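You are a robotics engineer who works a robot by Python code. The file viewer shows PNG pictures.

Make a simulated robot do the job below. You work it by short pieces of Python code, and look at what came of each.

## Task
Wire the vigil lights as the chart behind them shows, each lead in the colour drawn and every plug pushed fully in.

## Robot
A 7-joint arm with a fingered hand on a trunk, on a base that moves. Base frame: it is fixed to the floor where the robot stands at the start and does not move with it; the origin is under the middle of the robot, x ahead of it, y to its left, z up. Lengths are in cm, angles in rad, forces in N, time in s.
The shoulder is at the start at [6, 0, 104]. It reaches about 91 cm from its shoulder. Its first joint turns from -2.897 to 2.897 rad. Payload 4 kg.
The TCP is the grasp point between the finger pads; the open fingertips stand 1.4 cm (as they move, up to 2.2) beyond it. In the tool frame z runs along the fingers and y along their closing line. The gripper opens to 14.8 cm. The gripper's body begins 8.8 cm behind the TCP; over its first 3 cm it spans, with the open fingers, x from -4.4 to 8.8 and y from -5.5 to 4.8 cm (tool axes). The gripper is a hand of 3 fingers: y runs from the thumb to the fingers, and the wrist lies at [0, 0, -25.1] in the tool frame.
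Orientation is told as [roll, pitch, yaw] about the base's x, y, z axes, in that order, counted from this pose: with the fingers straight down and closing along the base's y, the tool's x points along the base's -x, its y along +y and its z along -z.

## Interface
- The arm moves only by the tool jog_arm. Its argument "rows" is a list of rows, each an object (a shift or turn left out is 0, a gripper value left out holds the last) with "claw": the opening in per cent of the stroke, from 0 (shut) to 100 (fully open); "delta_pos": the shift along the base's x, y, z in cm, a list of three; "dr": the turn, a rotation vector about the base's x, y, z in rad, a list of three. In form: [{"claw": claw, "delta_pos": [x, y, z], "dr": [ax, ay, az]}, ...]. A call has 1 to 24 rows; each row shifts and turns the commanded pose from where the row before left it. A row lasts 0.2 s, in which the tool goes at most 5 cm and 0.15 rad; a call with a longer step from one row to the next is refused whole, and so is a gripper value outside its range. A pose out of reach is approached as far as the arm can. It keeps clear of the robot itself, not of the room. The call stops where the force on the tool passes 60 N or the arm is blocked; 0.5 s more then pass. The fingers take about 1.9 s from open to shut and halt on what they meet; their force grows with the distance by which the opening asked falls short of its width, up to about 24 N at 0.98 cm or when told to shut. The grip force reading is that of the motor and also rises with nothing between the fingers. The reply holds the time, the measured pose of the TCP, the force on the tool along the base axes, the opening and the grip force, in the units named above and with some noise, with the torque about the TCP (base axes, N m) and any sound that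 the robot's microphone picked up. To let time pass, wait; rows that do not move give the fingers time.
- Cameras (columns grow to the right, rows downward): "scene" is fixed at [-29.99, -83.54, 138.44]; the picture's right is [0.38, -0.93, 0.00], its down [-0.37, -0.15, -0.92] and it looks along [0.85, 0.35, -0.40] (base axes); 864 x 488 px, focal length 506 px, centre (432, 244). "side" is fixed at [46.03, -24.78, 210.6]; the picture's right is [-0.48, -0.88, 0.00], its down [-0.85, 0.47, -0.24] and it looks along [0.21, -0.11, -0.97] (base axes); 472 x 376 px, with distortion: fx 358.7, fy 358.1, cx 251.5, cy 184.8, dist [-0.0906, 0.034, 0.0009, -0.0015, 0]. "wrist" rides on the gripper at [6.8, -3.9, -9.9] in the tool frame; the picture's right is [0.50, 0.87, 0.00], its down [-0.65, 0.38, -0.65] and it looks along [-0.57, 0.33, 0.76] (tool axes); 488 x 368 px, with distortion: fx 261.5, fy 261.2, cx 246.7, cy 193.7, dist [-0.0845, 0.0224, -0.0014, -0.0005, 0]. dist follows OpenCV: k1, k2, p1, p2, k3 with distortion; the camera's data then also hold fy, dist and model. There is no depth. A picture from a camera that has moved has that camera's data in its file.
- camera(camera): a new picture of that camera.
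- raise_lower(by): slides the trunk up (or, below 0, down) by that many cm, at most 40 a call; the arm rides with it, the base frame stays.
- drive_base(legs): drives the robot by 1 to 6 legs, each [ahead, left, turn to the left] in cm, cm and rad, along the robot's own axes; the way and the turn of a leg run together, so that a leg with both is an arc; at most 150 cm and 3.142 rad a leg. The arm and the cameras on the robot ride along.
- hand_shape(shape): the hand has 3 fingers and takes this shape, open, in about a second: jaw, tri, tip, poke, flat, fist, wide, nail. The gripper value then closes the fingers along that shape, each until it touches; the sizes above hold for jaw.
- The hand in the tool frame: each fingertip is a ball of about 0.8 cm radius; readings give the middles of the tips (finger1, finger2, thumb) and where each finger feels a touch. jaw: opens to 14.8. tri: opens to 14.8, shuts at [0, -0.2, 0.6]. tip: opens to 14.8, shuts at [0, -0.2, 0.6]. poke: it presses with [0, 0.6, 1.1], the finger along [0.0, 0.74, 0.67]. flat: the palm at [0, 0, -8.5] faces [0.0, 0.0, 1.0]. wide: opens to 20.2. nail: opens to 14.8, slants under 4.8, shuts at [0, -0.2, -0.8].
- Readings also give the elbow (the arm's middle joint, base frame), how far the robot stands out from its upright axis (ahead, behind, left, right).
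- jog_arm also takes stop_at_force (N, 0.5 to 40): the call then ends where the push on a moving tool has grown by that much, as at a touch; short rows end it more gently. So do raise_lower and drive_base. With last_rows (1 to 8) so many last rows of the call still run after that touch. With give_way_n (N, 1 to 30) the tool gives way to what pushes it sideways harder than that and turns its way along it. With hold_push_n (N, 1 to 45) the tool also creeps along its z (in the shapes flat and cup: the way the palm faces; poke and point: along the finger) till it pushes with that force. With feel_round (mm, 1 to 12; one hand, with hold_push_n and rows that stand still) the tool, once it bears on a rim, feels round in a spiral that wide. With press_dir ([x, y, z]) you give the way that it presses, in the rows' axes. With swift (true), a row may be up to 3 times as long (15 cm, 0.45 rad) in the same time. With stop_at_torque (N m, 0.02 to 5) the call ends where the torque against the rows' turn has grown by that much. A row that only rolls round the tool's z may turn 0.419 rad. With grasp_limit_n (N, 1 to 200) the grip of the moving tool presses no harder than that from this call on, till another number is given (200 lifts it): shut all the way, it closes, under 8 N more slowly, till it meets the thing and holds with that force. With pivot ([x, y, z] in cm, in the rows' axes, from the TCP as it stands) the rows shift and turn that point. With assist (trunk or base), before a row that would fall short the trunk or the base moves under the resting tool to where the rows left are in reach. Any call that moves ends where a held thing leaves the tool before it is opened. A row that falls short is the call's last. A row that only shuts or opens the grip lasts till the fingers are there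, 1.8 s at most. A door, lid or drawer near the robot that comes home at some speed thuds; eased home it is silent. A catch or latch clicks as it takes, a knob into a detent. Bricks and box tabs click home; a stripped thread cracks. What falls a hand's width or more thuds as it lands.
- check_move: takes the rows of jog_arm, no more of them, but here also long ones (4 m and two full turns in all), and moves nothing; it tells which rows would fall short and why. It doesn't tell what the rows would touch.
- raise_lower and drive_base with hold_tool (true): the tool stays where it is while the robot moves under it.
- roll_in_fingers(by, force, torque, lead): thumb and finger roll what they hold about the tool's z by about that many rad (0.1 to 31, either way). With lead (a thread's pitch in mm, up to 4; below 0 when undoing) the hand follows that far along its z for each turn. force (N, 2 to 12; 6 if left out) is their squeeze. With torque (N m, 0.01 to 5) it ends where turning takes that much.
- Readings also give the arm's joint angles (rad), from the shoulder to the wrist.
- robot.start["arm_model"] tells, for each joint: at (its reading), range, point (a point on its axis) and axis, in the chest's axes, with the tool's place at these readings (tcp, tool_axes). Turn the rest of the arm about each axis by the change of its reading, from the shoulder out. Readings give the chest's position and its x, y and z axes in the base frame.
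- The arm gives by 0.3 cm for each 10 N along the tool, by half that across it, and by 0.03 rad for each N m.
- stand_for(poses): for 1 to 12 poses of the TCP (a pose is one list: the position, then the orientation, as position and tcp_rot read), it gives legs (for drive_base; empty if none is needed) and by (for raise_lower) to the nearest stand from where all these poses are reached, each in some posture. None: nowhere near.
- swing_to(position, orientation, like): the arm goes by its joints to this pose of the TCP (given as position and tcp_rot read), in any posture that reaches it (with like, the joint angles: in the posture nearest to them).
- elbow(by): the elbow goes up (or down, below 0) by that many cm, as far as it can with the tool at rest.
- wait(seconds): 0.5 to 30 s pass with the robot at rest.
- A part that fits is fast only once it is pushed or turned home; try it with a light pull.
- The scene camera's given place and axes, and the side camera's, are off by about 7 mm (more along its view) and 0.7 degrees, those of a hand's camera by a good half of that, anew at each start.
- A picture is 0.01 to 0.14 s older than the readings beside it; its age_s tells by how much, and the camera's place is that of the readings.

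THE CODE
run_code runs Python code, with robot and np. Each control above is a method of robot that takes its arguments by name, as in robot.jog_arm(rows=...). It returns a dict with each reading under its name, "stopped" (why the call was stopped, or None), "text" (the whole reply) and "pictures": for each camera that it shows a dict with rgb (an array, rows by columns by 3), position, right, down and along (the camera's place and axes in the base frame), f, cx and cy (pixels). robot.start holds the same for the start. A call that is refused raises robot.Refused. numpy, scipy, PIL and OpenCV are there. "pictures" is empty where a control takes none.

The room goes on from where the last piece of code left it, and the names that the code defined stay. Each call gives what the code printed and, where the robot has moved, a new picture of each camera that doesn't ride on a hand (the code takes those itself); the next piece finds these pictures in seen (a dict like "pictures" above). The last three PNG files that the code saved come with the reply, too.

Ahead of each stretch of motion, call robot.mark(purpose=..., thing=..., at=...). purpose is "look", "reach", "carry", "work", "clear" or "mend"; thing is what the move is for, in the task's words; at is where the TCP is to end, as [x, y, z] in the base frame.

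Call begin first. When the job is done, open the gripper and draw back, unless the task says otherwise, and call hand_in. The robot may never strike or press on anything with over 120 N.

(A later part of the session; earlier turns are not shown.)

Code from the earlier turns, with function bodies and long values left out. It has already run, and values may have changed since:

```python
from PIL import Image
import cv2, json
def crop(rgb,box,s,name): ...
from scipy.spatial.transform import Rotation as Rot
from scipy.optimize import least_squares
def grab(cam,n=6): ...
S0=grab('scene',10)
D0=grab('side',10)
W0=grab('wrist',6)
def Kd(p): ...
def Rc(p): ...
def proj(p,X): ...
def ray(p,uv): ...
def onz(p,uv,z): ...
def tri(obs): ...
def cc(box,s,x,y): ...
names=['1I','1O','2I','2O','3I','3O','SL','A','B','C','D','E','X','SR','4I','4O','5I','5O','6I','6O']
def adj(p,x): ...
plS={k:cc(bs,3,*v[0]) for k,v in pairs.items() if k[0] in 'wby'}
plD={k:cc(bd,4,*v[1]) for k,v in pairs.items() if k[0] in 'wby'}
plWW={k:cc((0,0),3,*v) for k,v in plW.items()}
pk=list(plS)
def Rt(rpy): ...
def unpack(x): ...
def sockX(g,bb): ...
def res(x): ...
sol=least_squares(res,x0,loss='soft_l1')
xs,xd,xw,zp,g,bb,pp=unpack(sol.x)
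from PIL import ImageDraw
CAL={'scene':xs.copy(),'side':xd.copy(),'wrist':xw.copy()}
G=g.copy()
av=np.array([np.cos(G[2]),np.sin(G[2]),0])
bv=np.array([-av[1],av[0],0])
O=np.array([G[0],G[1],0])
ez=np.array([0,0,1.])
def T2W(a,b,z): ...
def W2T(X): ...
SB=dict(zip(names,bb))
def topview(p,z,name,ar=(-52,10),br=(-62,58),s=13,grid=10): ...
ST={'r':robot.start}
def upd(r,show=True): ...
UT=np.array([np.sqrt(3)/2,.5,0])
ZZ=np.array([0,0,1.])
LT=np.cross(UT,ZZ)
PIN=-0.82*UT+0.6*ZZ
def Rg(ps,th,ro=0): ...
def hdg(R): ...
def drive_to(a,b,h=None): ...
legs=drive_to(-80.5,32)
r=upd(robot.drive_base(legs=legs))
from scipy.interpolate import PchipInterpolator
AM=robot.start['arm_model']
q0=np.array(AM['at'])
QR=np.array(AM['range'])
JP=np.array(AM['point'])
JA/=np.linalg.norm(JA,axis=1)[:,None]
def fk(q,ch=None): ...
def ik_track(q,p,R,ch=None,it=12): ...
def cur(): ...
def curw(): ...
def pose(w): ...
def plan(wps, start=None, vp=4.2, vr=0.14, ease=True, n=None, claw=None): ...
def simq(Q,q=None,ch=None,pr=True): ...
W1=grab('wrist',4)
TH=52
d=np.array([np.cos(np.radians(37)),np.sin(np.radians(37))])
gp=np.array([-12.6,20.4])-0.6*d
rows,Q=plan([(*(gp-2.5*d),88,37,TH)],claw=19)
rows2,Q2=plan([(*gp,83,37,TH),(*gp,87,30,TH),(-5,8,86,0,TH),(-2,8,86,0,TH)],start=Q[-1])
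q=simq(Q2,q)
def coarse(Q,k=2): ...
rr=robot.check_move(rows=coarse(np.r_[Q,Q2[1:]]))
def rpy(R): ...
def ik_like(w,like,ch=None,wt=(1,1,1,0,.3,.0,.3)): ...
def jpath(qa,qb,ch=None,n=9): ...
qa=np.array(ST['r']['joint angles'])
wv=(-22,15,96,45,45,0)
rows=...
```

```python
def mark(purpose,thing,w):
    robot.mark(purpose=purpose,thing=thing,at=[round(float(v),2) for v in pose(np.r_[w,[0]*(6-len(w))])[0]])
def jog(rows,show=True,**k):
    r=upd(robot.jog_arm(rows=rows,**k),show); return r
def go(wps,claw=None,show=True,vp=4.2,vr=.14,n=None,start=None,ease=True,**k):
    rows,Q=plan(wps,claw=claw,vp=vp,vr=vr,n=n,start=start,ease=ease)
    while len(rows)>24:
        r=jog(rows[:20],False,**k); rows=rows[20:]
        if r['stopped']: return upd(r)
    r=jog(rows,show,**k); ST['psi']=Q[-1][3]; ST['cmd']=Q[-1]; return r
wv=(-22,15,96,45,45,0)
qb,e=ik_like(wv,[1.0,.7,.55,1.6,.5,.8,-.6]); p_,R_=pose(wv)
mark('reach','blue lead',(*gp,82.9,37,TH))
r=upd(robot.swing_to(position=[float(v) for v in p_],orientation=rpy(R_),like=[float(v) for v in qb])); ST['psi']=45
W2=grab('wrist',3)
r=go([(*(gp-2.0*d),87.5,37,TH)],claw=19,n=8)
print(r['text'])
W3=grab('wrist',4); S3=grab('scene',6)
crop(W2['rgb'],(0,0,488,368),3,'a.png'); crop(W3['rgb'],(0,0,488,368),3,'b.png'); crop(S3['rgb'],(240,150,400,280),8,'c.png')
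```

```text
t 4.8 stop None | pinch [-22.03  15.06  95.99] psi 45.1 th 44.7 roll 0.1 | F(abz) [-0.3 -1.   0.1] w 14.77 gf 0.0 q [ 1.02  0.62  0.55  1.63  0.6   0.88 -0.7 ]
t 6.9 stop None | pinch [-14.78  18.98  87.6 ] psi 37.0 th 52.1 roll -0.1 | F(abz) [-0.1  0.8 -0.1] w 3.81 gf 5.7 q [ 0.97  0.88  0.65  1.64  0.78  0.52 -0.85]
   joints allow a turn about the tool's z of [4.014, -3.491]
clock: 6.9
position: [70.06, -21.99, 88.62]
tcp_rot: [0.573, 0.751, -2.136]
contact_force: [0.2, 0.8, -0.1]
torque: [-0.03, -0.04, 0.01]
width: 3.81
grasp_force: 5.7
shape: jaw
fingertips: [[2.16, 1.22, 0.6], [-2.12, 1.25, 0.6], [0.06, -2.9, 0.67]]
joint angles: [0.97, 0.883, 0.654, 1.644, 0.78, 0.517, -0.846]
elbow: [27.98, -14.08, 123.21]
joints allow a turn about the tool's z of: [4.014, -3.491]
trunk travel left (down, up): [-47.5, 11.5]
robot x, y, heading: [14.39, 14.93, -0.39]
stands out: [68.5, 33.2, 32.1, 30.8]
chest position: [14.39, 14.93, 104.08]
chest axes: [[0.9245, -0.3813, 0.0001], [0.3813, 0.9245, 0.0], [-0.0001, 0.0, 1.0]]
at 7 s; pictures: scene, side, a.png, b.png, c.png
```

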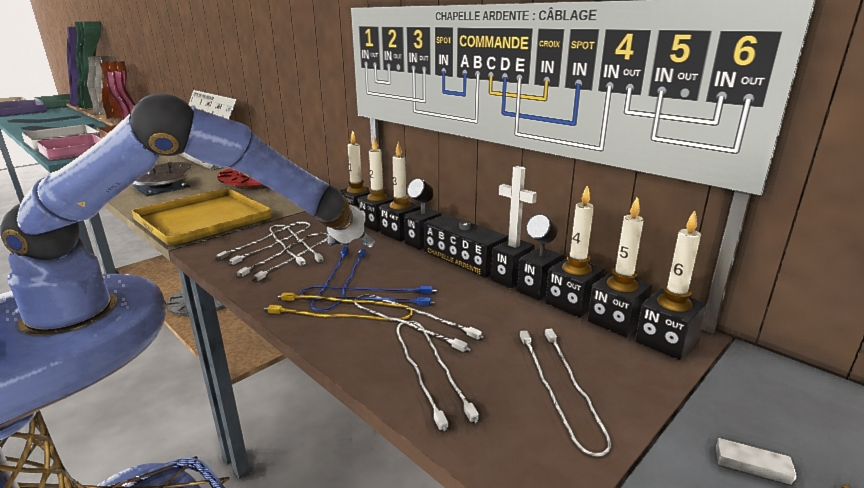

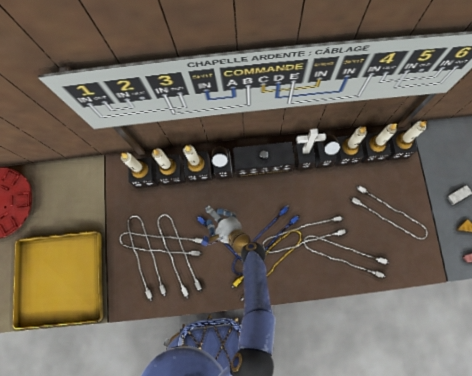

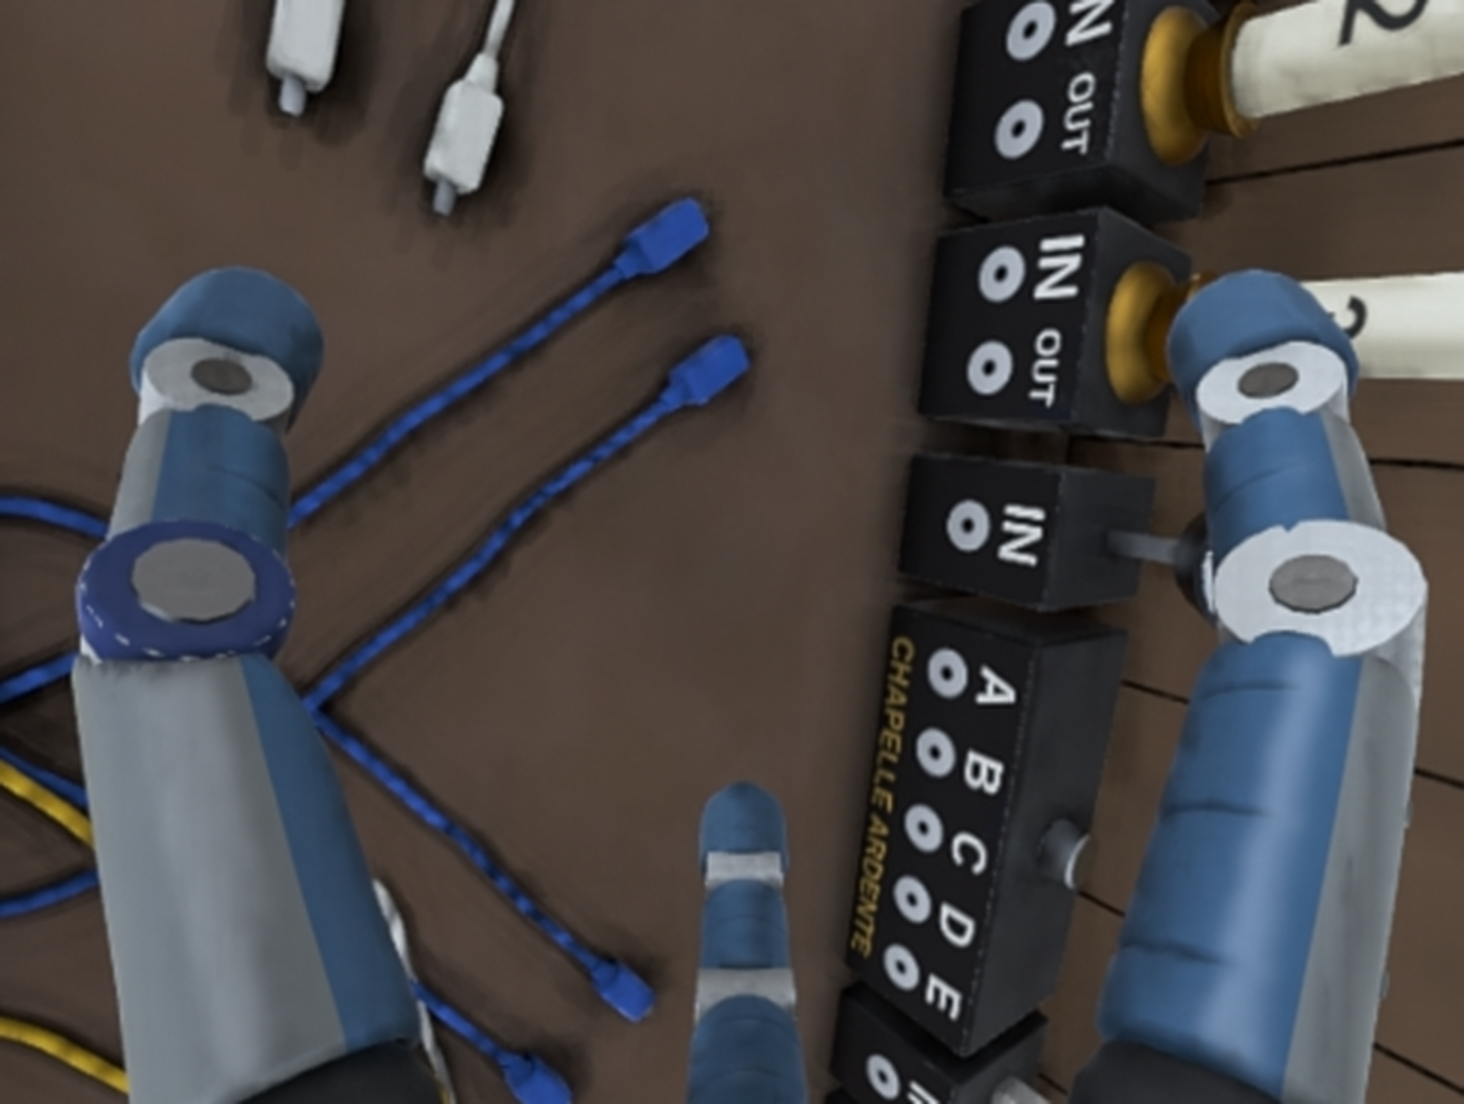

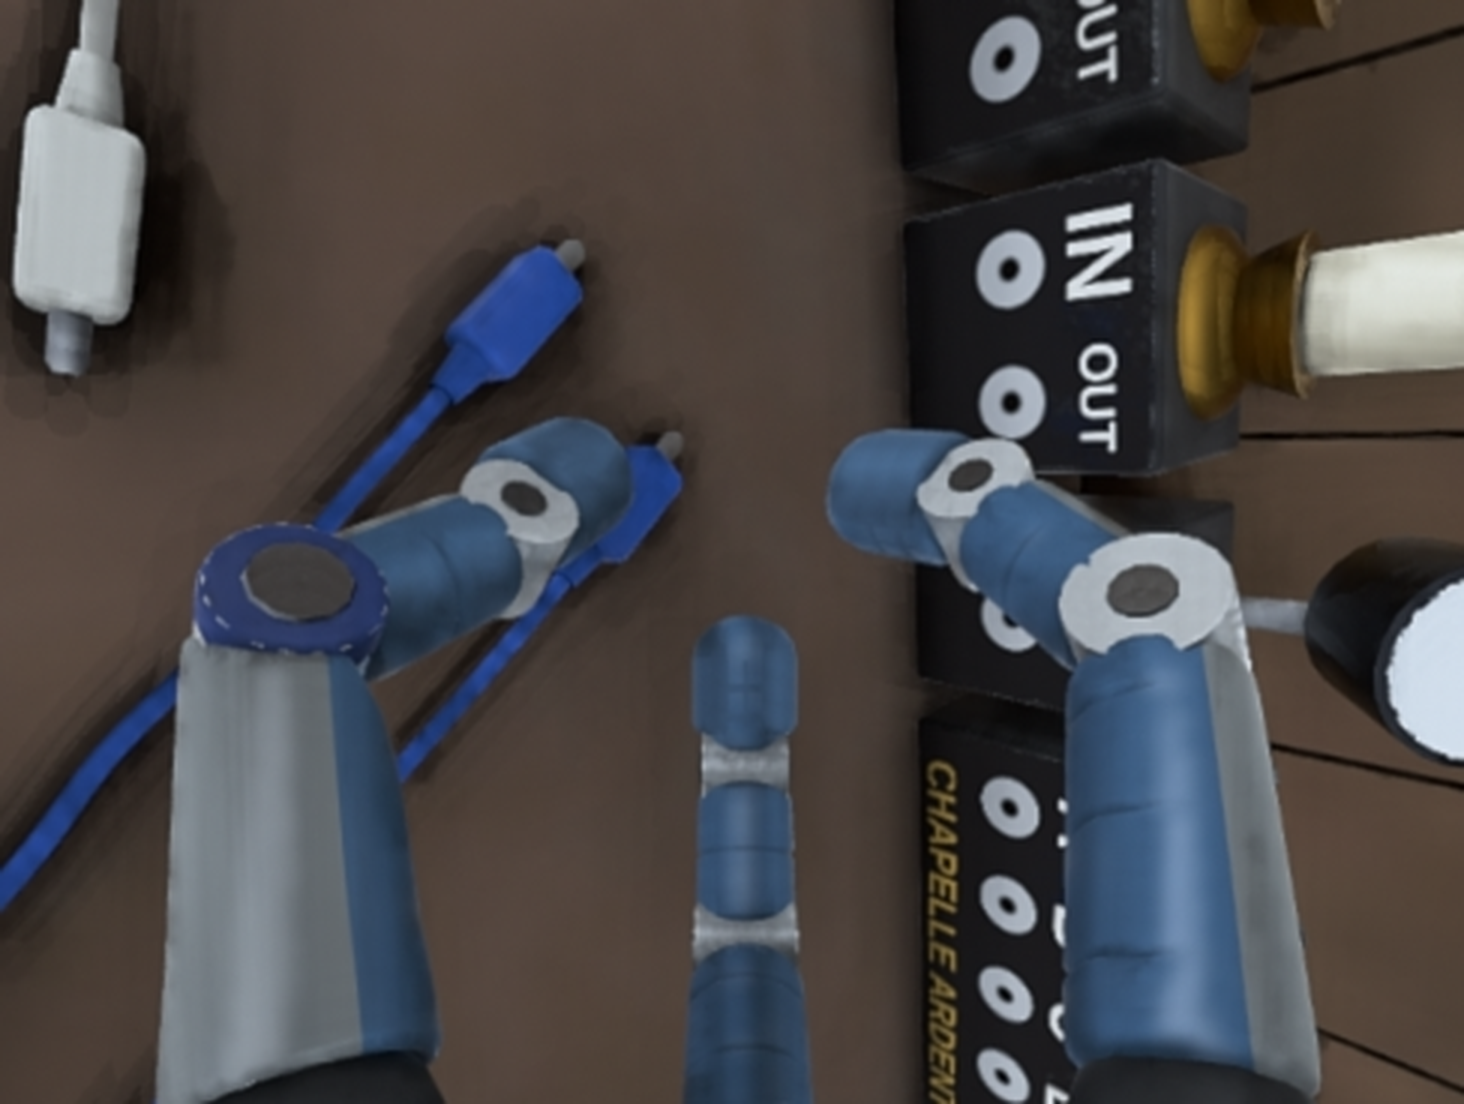

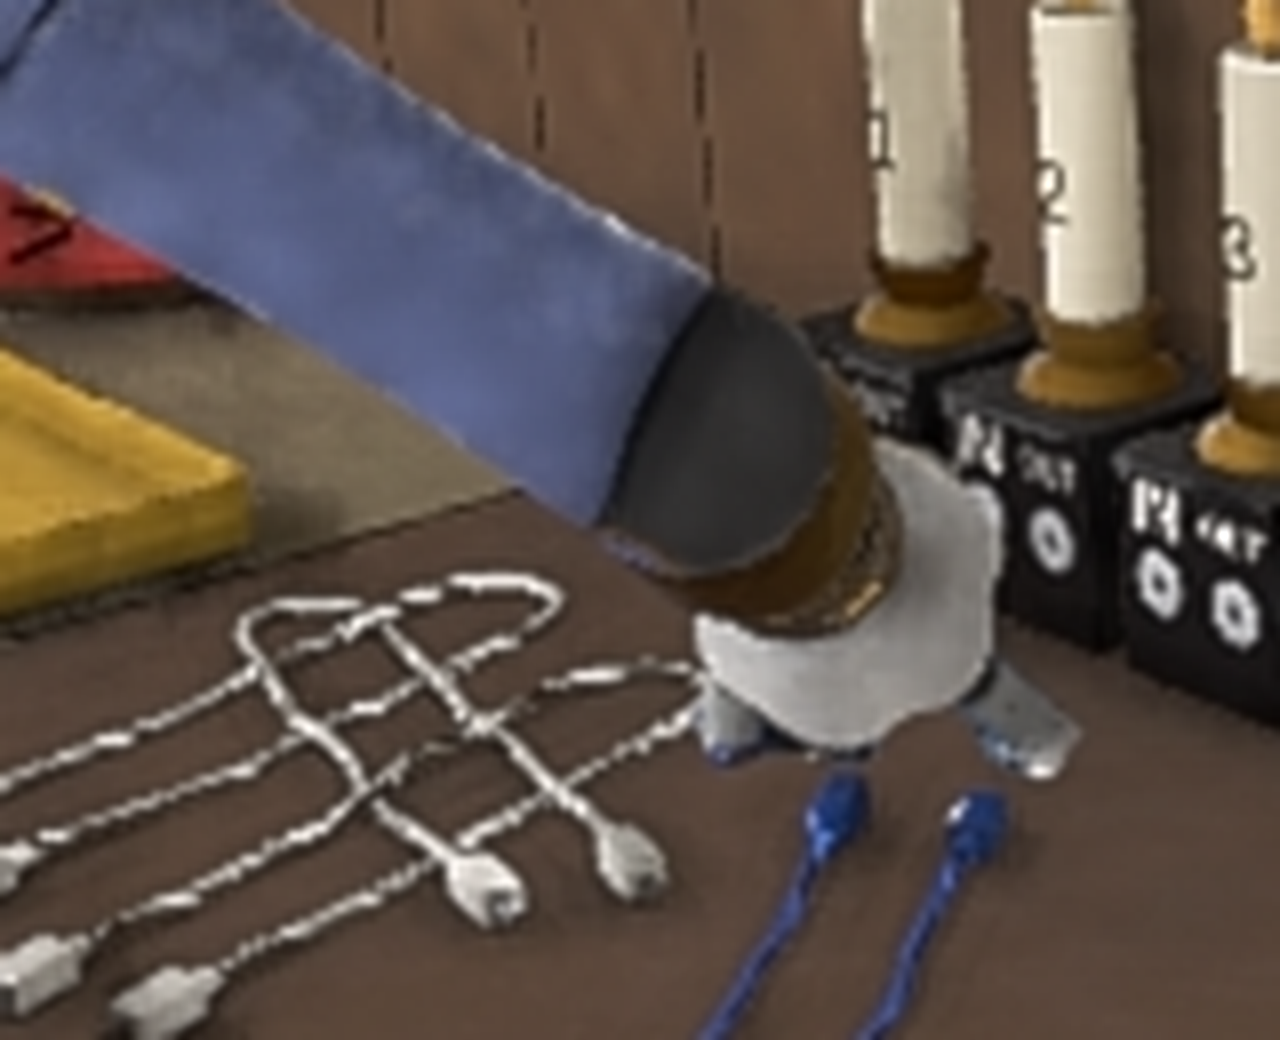

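```python
r=upd(robot.wait(seconds=0.5)); print(r['fingertips'])
def ringfit(p,c,n0,dbg=None):
    # fit the centre of a socket ring in the face plane; returns pixel of the centre and a score
    g_=cv2.cvtColor(p['rgb'],cv2.COLOR_RGB2GRAY).astype('f4'); s=.04; ax=np.arange(-2.2,2.2001,s)
    BB,ZZ_=np.meshgrid(ax,ax); X=c+BB[...,None]*bv+ZZ_[...,None]*ez
    uv=proj(p,X.reshape(-1,3)).reshape(*BB.shape,2).astype('f4'); im=cv2.remap(g_,uv[...,0],uv[...,1],cv2.INTER_CUBIC)
    tx=np.arange(-1.32,1.3201,s); rr=np.hypot(*np.meshgrid(tx,tx)); t=cv2.GaussianBlur(((rr<1.05)&(rr>.28)).astype('f4'),(0,0),1.5)
    m=cv2.matchTemplate(im,t,cv2.TM_CCOEFF_NORMED); j,i=np.unravel_index(m.argmax(),m.shape)
    if not(0<i<m.shape[1]-1 and 0<j<m.shape[0]-1): return None,0
    di=.5*(m[j,i-1]-m[j,i+1])/(m[j,i-1]-2*m[j,i]+m[j,i+1]); dj=.5*(m[j-1,i]-m[j+1,i])/(m[j-1,i]-2*m[j,i]+m[j+1,i])
    h=(m.shape[0]-1)/2; return proj(p,c+(i+di-h)*s*bv+(j+dj-h)*s*ez)[0],float(m.max())
def SK(n): return T2W(0,SB[n],G[3])
def rings(p,cam,thr=.8):
    q=adj(p,CAL[cam]); o={}; H,Wd=p['rgb'].shape[:2]
    for n in names:
        c=SK(n)
        if (c-q['position'])@q['along']<3: continue
        Xc=Rc(q)@(c-q['position'])
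        if np.hypot(*Xc[:2])/Xc[2]>1.4: continue
        u=proj(q,c)[0]
        if not(8<u[0]<Wd-8 and 8<u[1]<H-8): continue
        uv,sc=ringfit(q,c,n)
        if sc>thr: o[n]=uv
    return o
OBS=[]
for p,cam in [(S0,'scene'),(W0,'wrist'),(W1,'wrist'),(W2,'wrist'),(W3,'wrist')]:
    o=rings(p,cam); q=adj(p,CAL[cam]); print(cam,{n:list((o[n]-proj(q,SK(n))[0]).round(1)) for n in o}); OBS.append((p,cam,o))
```

```text
t 7.4 stop None | pinch [-14.75  18.99  87.56] psi 37.0 th 52.1 roll -0.1 | F(abz) [ 0.2 -0.8 -0.1] w 3.02 gf 0.0 q [ 0.97  0.88  0.65  1.64  0.78  0.52 -0.85]
   mean force [-0.06, -0.29, 0.04]
[[1.53, 0.77, 0.38], [-1.52, 0.8, 0.41], [0.0, -2.18, 0.4]]
scene {'1I': [np.float64(-0.0), np.float64(-0.1)], '1O': [np.float64(-0.0), np.float64(-0.2)], '2I': [np.float64(0.0), np.float64(-0.1)], '2O': [np.float64(-0.1), np.float64(-0.2)], '3I': [np.float64(-0.1), np.float64(-0.2)], '3O': [np.float64(-0.1), np.float64(-0.2)], 'SL': [np.float64(-0.1), np.float64(-0.1)], 'A': [np.float64(-0.0), np.float64(-0.1)], 'B': [np.float64(-0.1), np.float64(-0.2)], 'C': [np.float64(0.1), np.float64(-0.1)], 'D': [np.float64(-0.1), np.float64(-0.1)], 'E': [np.float64(-0.1), np.float64(-0.1)], 'X': [np.float64(-0.1), np.float64(-0.1)], 'SR': [np.float64(-0.0), np.float64(-0.0)], '4I': [np.float64(0.0), np.float64(-0.0)], '4O': [np.float64(0.0), np.float64(0.0)], '5I': [np.float64(0.0), np.float64(0.1)], '5O': [np.float64(0.0), np.float64(0.0)], '6I': [np.float64(-0.1), np.float64(0.0)], '6O': [np.float64(0.0), np.float64(0.1)]}
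wrist {'1I': [np.float64(0.1), np.float64(0.1)], '1O': [np.float64(0.2), np.float64(0.2)], '2I': [np.float64(0.1), np.float64(0.1)], '2O': [np.float64(0.1), np.float64(0.2)], '3I': [np.float64(0.1), np.float64(0.2)], '3O': [np.float64(0.2), np.float64(0.2)], 'SL': [np.float64(0.1), np.float64(0.1)], 'X': [np.float64(0.1), np.float64(0.1)]}
wrist {'1I': [np.float64(0.0), np.float64(0.1)], '1O': [np.float64(0.1), np.float64(0.1)], '3I': [np.float64(0.1), np.float64(0.1)], '3O': [np.float64(0.2), np.float64(0.2)], 'SL': [np.float64(-0.0), np.float64(0.1)], 'A': [np.float64(-0.1), np.float64(0.1)], 'B': [np.float64(0.1), np.float64(0.2)], 'C': [np.float64(-0.1), np.float64(0.1)], 'D': [np.float64(0.1), np.float64(0.1)]}
wrist {}
wrist {}
at 7 s; pictures: scene, side
```

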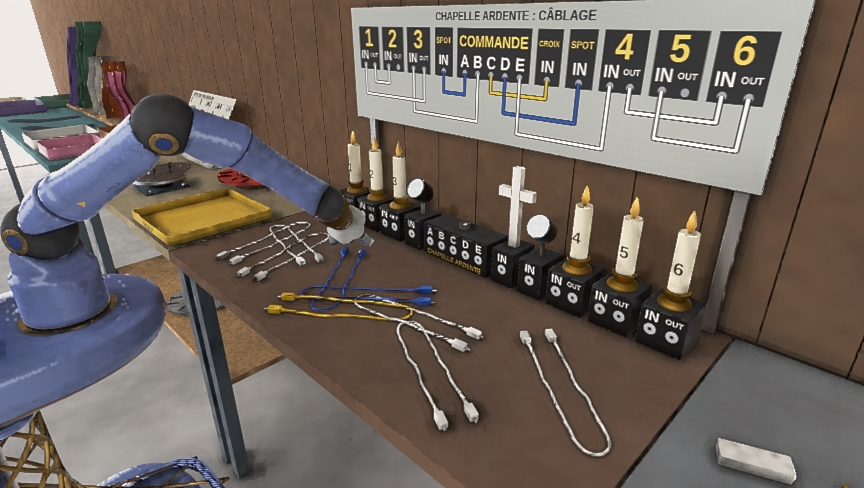

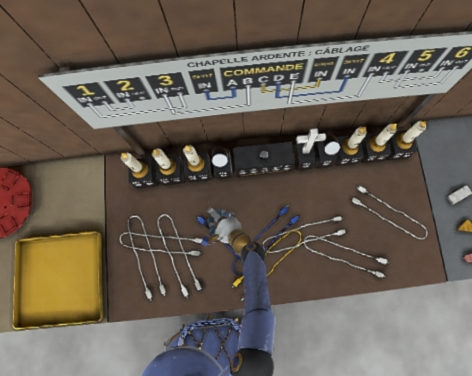

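```python
W4=grab('wrist',3)
def show(p,name,box=None,s=3,pts=(),lines=(),cam='wrist',cal=True):
    q=adj(p,CAL[cam]) if cal else p; H,Wd=p['rgb'].shape[:2]; box=box or (0,0,Wd,H)
    im=Image.fromarray(p['rgb']).crop(box); im=im.resize((int(im.width*s),int(im.height*s)),Image.BICUBIC); dr=ImageDraw.Draw(im)
    f=lambda X:(proj(q,X)-box[:2]+.5)*s-.5
    for X in pts:
        if (np.array(X)-q['position'])@q['along']>1:
            u=f(X)[0]; dr.line([u[0]-5,u[1],u[0]+5,u[1]],fill='red'); dr.line([u[0],u[1]-5,u[0],u[1]+5],fill='red')
    for L in lines: dr.line([tuple(u) for u in f(L)],fill=(0,255,0))
    if name: im.save(name)
    return im
def circ(c,r,e1=None,e2=None):
    t=np.linspace(0,2*np.pi,40); return c+r*(np.outer(np.cos(t),bv if e1 is None else e1)+np.outer(np.sin(t),ez if e2 is None else e2))
show(W2,'a.png',pts=[SK(n) for n in names[:14]],lines=[circ(SK(n),1.05) for n in names[:14]])
p_,R_=cur(); tips=[p_+R_@np.array(t) for t in ST['r']['fingertips']]
show(W4,'b.png',pts=[SK(n) for n in names[:12]]+tips,lines=[circ(SK(n),1.05) for n in names[:12]]+[circ(t,.8,W4['right'],W4['down']) for t in tips])
```

```text
at 7 s; pictures: a.png, b.png
```

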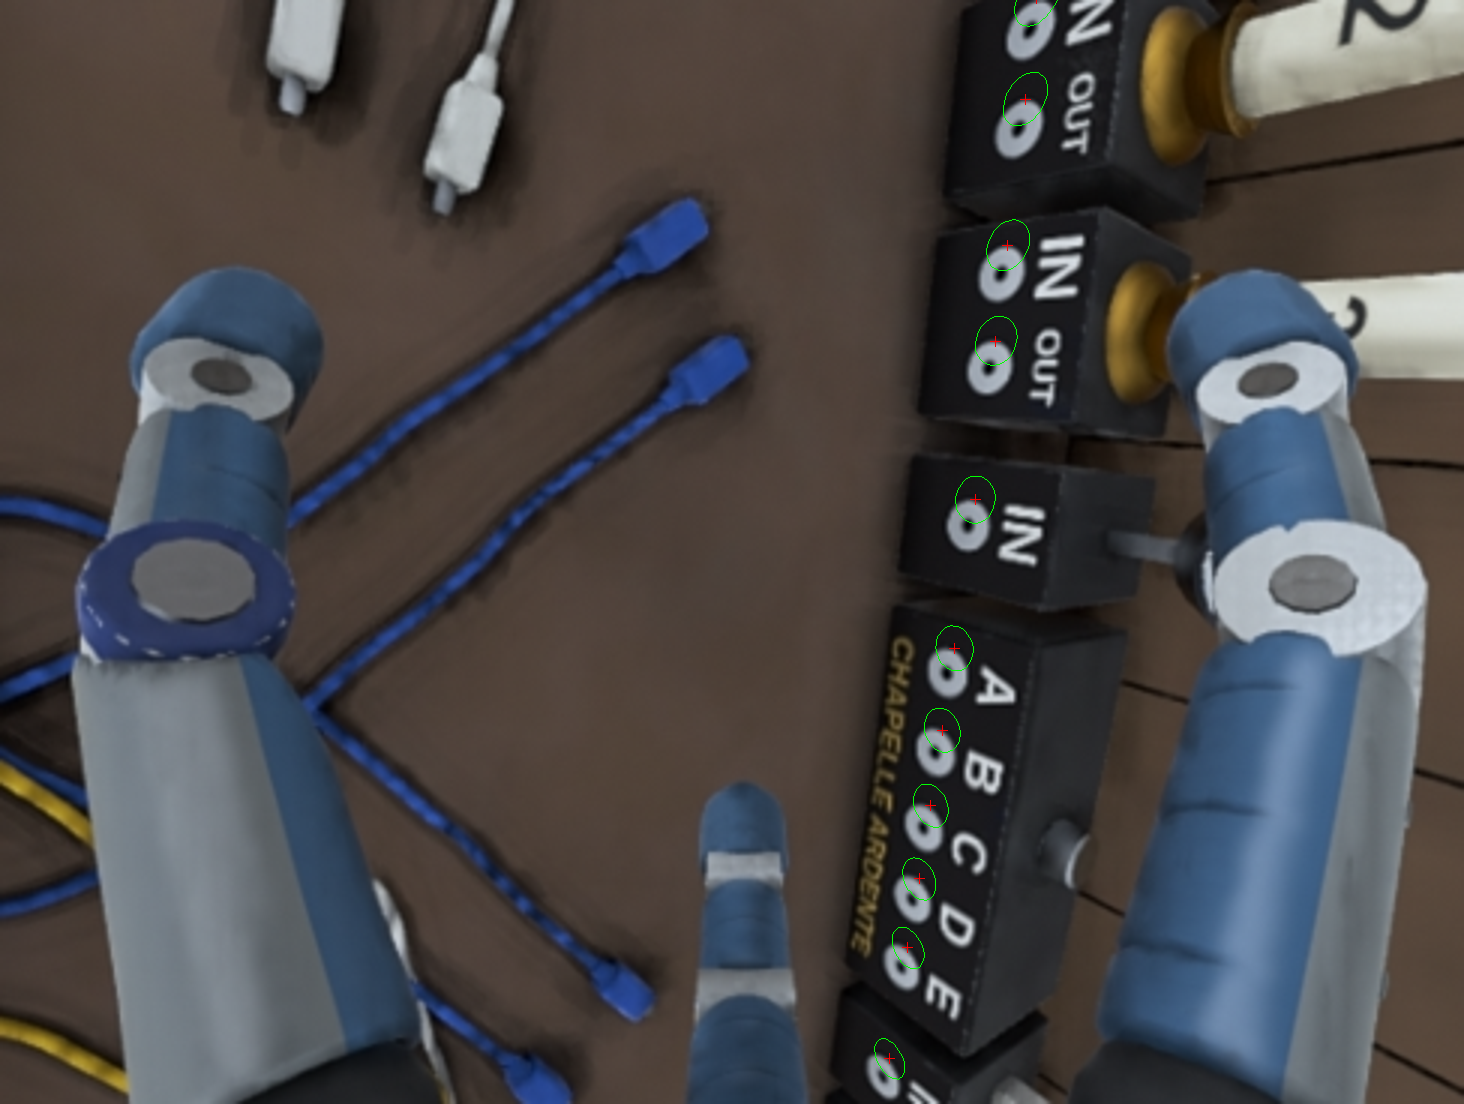

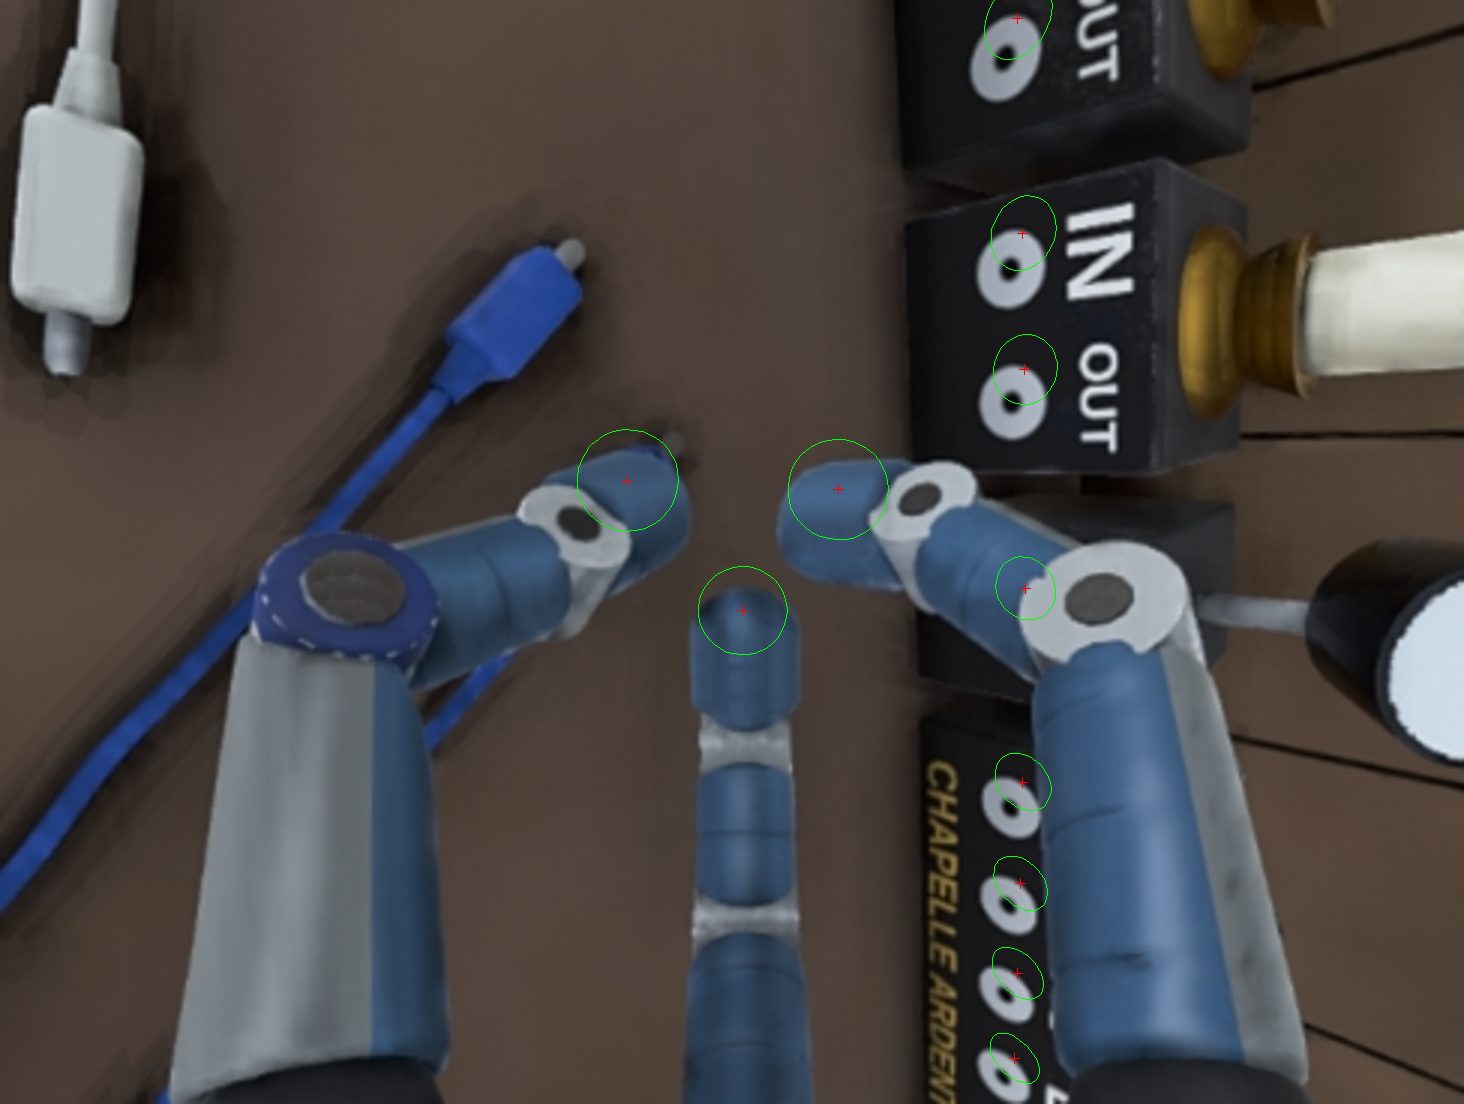

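```python
def rings(p,cam,thr=.8,off=(0,0)):
    q=adj(p,CAL[cam]); o={}; H,Wd=p['rgb'].shape[:2]
    for n in names:
        c=SK(n)+off[0]*bv+off[1]*ez
        if (c-q['position'])@q['along']<3: continue
        Xc=Rc(q)@(c-q['position'])
        if np.hypot(*Xc[:2])/Xc[2]>1.4: continue
        u=proj(q,c)[0]
        if not(10<u[0]<Wd-10 and 10<u[1]<H-10): continue
        uv,sc=ringfit(q,c,n)
        if sc>thr: o[n]=uv
    return o
OBS=OBS[:3]+[(p,'wrist',rings(p,'wrist',.85,(-1.1,-.3))) for p in (W2,W3)]
print([list(o[2]) for o in OBS])
def res(x):
    xs,xd,xw,zp,g,bb,pp=unpack(x); C={'scene':xs,'side':xd,'wrist':xw}; S,D,W=adj(S0,xs),adj(D0,xd),adj(W0,xw)
    X=sockX(g,bb); r=[]
    for p,cam,o in OBS:
        if not o: continue
        q=adj(p,C[cam]); idx=[names.index(n) for n in o]; dist=np.linalg.norm(X[idx]-q['position'],axis=1)
        sg=0.15 if cam=='scene' else np.hypot(.35,0.04*260/dist)[:,None]
        r+=list(((proj(q,X[idx])-np.array(list(o.values())))/sg).ravel())
    Y=np.c_[pp,np.full(len(pp),zp)]
    r+=list(((proj(S,Y)-np.array([plS[k] for k in pk]))/.7).ravel()); r+=list(((proj(D,Y)-np.array([plD[k] for k in pk]))/.5).ravel())
    ii=[i for i,k in enumerate(pk) if k in plWW]; r+=list(((proj(W,Y[ii])-np.array([plWW[pk[i]] for i in ii]))/.7).ravel())
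    r+=list(xs/[.5,.5,.9,.008,.008,.008]); r+=list(xd/[.5,.5,.9,.008,.008,.008]); r+=list(xw/[.25,.25,.4,.005,.005,.005]); r.append(bb[9]/.01)
    return np.array(r)
def bundle():
    global sol,G,av,bv,O,SB,zp,pp
    sol=least_squares(res,sol.x,loss='soft_l1'); xs,xd,xw,zp,g,bb,pp=unpack(sol.x)
    CAL.update(scene=xs.copy(),side=xd.copy(),wrist=xw.copy()); G=g.copy(); av=np.array([np.cos(G[2]),np.sin(G[2]),0]); bv=np.array([-av[1],av[0],0]); O=np.array([G[0],G[1],0]); SB=dict(zip(names,bb))
    print(np.sqrt(np.mean(sol.fun**2)),xs,xd,xw,zp,g,bb,sep='\n'); print(np.sqrt(np.diag(np.linalg.inv(sol.jac.T@sol.jac)))[12:24])
bundle()
for p,cam,o in OBS[1:]:
    q=adj(p,CAL[cam]); print(np.array([o[n]-proj(q,SK(n))[0] for n in o]).T.round(1))
show(W4,'b.png',pts=[SK(n) for n in names[:12]]+tips,lines=[circ(SK(n),1.05) for n in names[:12]]+[circ(t,.8,W4['right'],W4['down']) for t in tips])
```

```text
[['1I', '1O', '2I', '2O', '3I', '3O', 'SL', 'A', 'B', 'C', 'D', 'E', 'X', 'SR', '4I', '4O', '5I', '5O', '6I', '6O'], ['1I', '1O', '2I', '2O', '3I', '3O', 'SL', 'X'], ['1I', '1O', '3I', '3O', 'SL', 'A', 'B', 'C', 'D'], ['2O', '3I', '3O', 'SL', 'A', 'B', 'C', 'D', 'E', 'X'], ['2O', '3I', '3O', 'A', 'B', 'C']]
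0.6118326195341357
[-0.303  1.047 -0.931  0.009 -0.004 -0.009]
[-0.222 -0.171  0.162 -0.007  0.005 -0.014]
[-0.02  -0.802 -0.094  0.004  0.001 -0.002]
81.80464600254238
[ 76.239 -45.966  -0.407  85.163]
[ 46.309  42.281  36.244  32.248  26.192  22.155  15.073   8.073   4.031  -0.     -4.041  -8.091 -15.111 -22.668 -29.4   -33.424 -39.455 -43.47  -49.494
 -53.52 ]
[0.146 0.111 0.205 0.002 0.002 0.003 0.248 0.095 0.101 0.004 0.198 0.176]
[[-0.1 -0.1 -0.1 -0.2 -0.2 -0.1 -0.  -0. ]
 [-0.1 -0.  -0.  -0.1  0.   0.1  0.1  0.6]]
[[ 0.1  0.1  0.   0.1  0.2  0.1  0.2  0.2  0.3]
 [-0.4 -0.4 -0.3 -0.2 -0.1 -0.1 -0.   0.1  0.1]]
[[ 0.1  0.   0.  -0.  -0.  -0.1 -0.1 -0.  -0.  -0. ]
 [ 0.4  0.4  0.5  0.3  0.6  0.5  0.5  0.4  0.3  0.4]]
[[ 0.1  0.   0.  -0.  -0.1 -0.1]
 [-1.4 -1.  -1.4 -0.4 -0.4 -0.5]]
at 7 s; pictures: b.png
```

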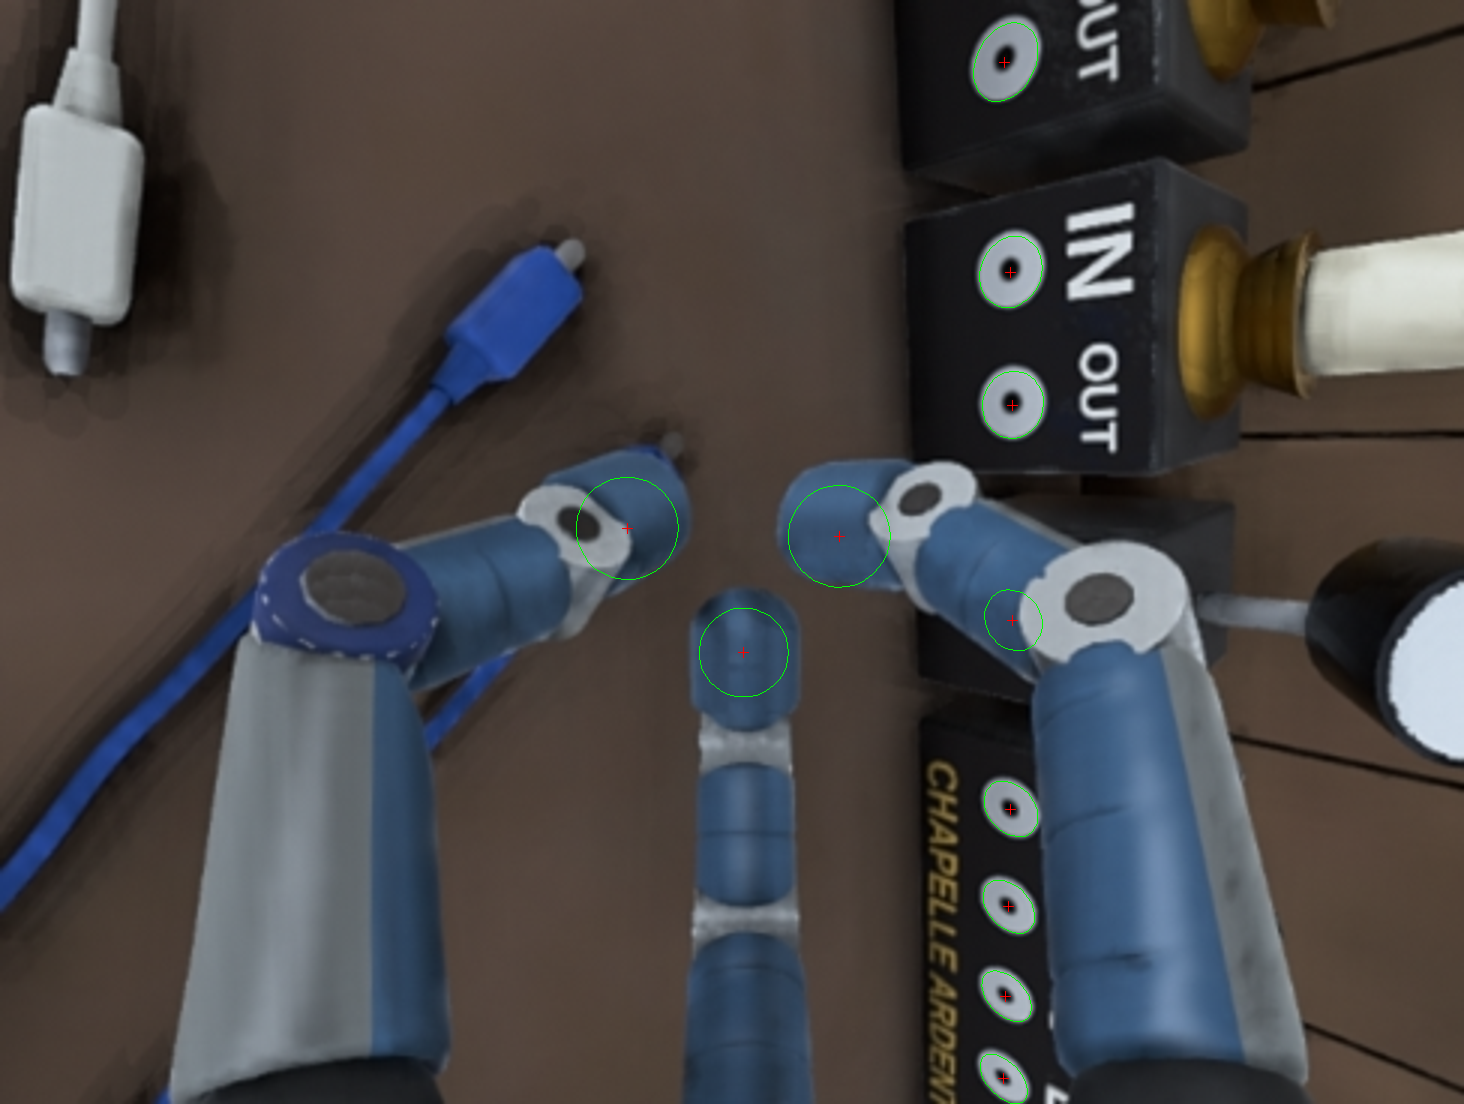

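```python
def grab(cam,n=4):
    ps=[robot.camera(camera=cam)['pictures'][cam] for i in range(n)]
    p=dict(ps[-1]); p['rgb']=np.clip(np.mean([x['rgb'].astype(float) for x in ps],0)+.5,0,255).astype(np.uint8)
    for k in ('position','right','down','along'): p[k]=np.mean([x[k] for x in ps],0)
    p['all']=[x['position'] for x in ps]; p['state']=ST['r']; return p
W4=grab('wrist',5); print(np.array(W4['all']), W3['position'])
OBS[4]=(W4,'wrist',rings(W4,'wrist',.85))
res0=res
def res(x):
    bb=x[23:43]; ex=[(bb[i]-bb[i+1]-4)/.015 for i in (0,2,4,7,8,9,10,14,16,18)]
    return np.r_[res0(x),ex,(x[13]+.55)/.1]
bundle()
for p,cam,o in OBS[1:]:
    q=adj(p,CAL[cam]); print(np.array([o[n]-proj(q,SK(n))[0] for n in o]).T.round(1))
q=adj(W4,CAL['wrist']); p_,R_=cur()
def onplane(q,uv,X0,n):
    v=ray(q,uv)[0]; return q['position']+v*((X0-q['position'])@n/(v@n))
for nm,uv,off in [('PIP',(1099,598),1.1),('DIP',(920,498),.95),('base',(1180,1070),1.0)]:
    X=onplane(q,cc((0,0),3,*uv),p_+R_@(LT*off),R_@LT); t=R_.T@(X-p_); print(nm,'u',t@UT,'z',t[2])
tn=np.array([1.,0,0])
for nm,uv,off in [('tPIP',(352,587),1.1),('tDIP',(578,523),.95)]:
    X=onplane(q,cc((0,0),3,*uv),p_+R_@(tn*off),R_@tn); t=R_.T@(X-p_); print(nm,t)
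crop(W4['rgb'],(0,0,80,135),8,'a.png'); crop(W4['rgb'],(130,70,210,150),12,'b.png')
```

```text
[[ 63.19 -16.72  97.63]
 [ 63.19 -16.72  97.63]
 [ 63.19 -16.72  97.63]
 [ 63.19 -16.72  97.63]
 [ 63.19 -16.72  97.63]] [ 63.16 -16.72  97.67]
0.6124561862400225
[-0.239  0.889 -0.57   0.01  -0.003 -0.009]
[-0.214 -0.139  0.545 -0.006  0.005 -0.013]
[-0.001 -0.659 -0.042  0.002  0.001 -0.001]
81.92201415022168
[ 76.166 -45.904  -0.405  85.216]
[ 46.1    42.099  36.097  32.097  26.07   22.069  15.011   8.011   4.007  -0.     -4.008  -8.013 -15.056 -22.574 -29.286 -33.287 -39.302 -43.303 -49.314
 -53.316]
[0.146 0.098 0.206 0.002 0.002 0.003 0.252 0.093 0.09  0.004 0.199 0.142]
[[-0.1 -0.1 -0.1 -0.1 -0.2 -0.1 -0.  -0.3]
 [-0.2 -0.1 -0.  -0.   0.1  0.1  0.2  0.7]]
[[ 0.1  0.1  0.2  0.1  0.2  0.2  0.2  0.1  0.2]
 [-0.5 -0.5 -0.3 -0.2 -0.1 -0.   0.   0.1  0.1]]
[[ 0.3  0.2  0.1  0.   0.1 -0.  -0.1 -0.1 -0.1 -0.1]
 [ 0.5  0.5  0.7  0.5  0.5  0.5  0.6  0.5  0.5  0.3]]
[[ 0.1  0.  -0.  -0.2 -0.3 -0.3]
 [-1.1 -0.9 -0.6 -0.8 -0.8 -0.9]]
PIP u 4.589580383094734 z -3.8027850421524843
DIP u 3.1699466325701318 z -0.893588166922988
base u 3.780367454772467 z -7.854299176022464
tPIP [ 1.1   -5.043 -3.883]
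tDIP [ 0.95  -3.067 -1.367]
at 7 s; pictures: a.png, b.png
```

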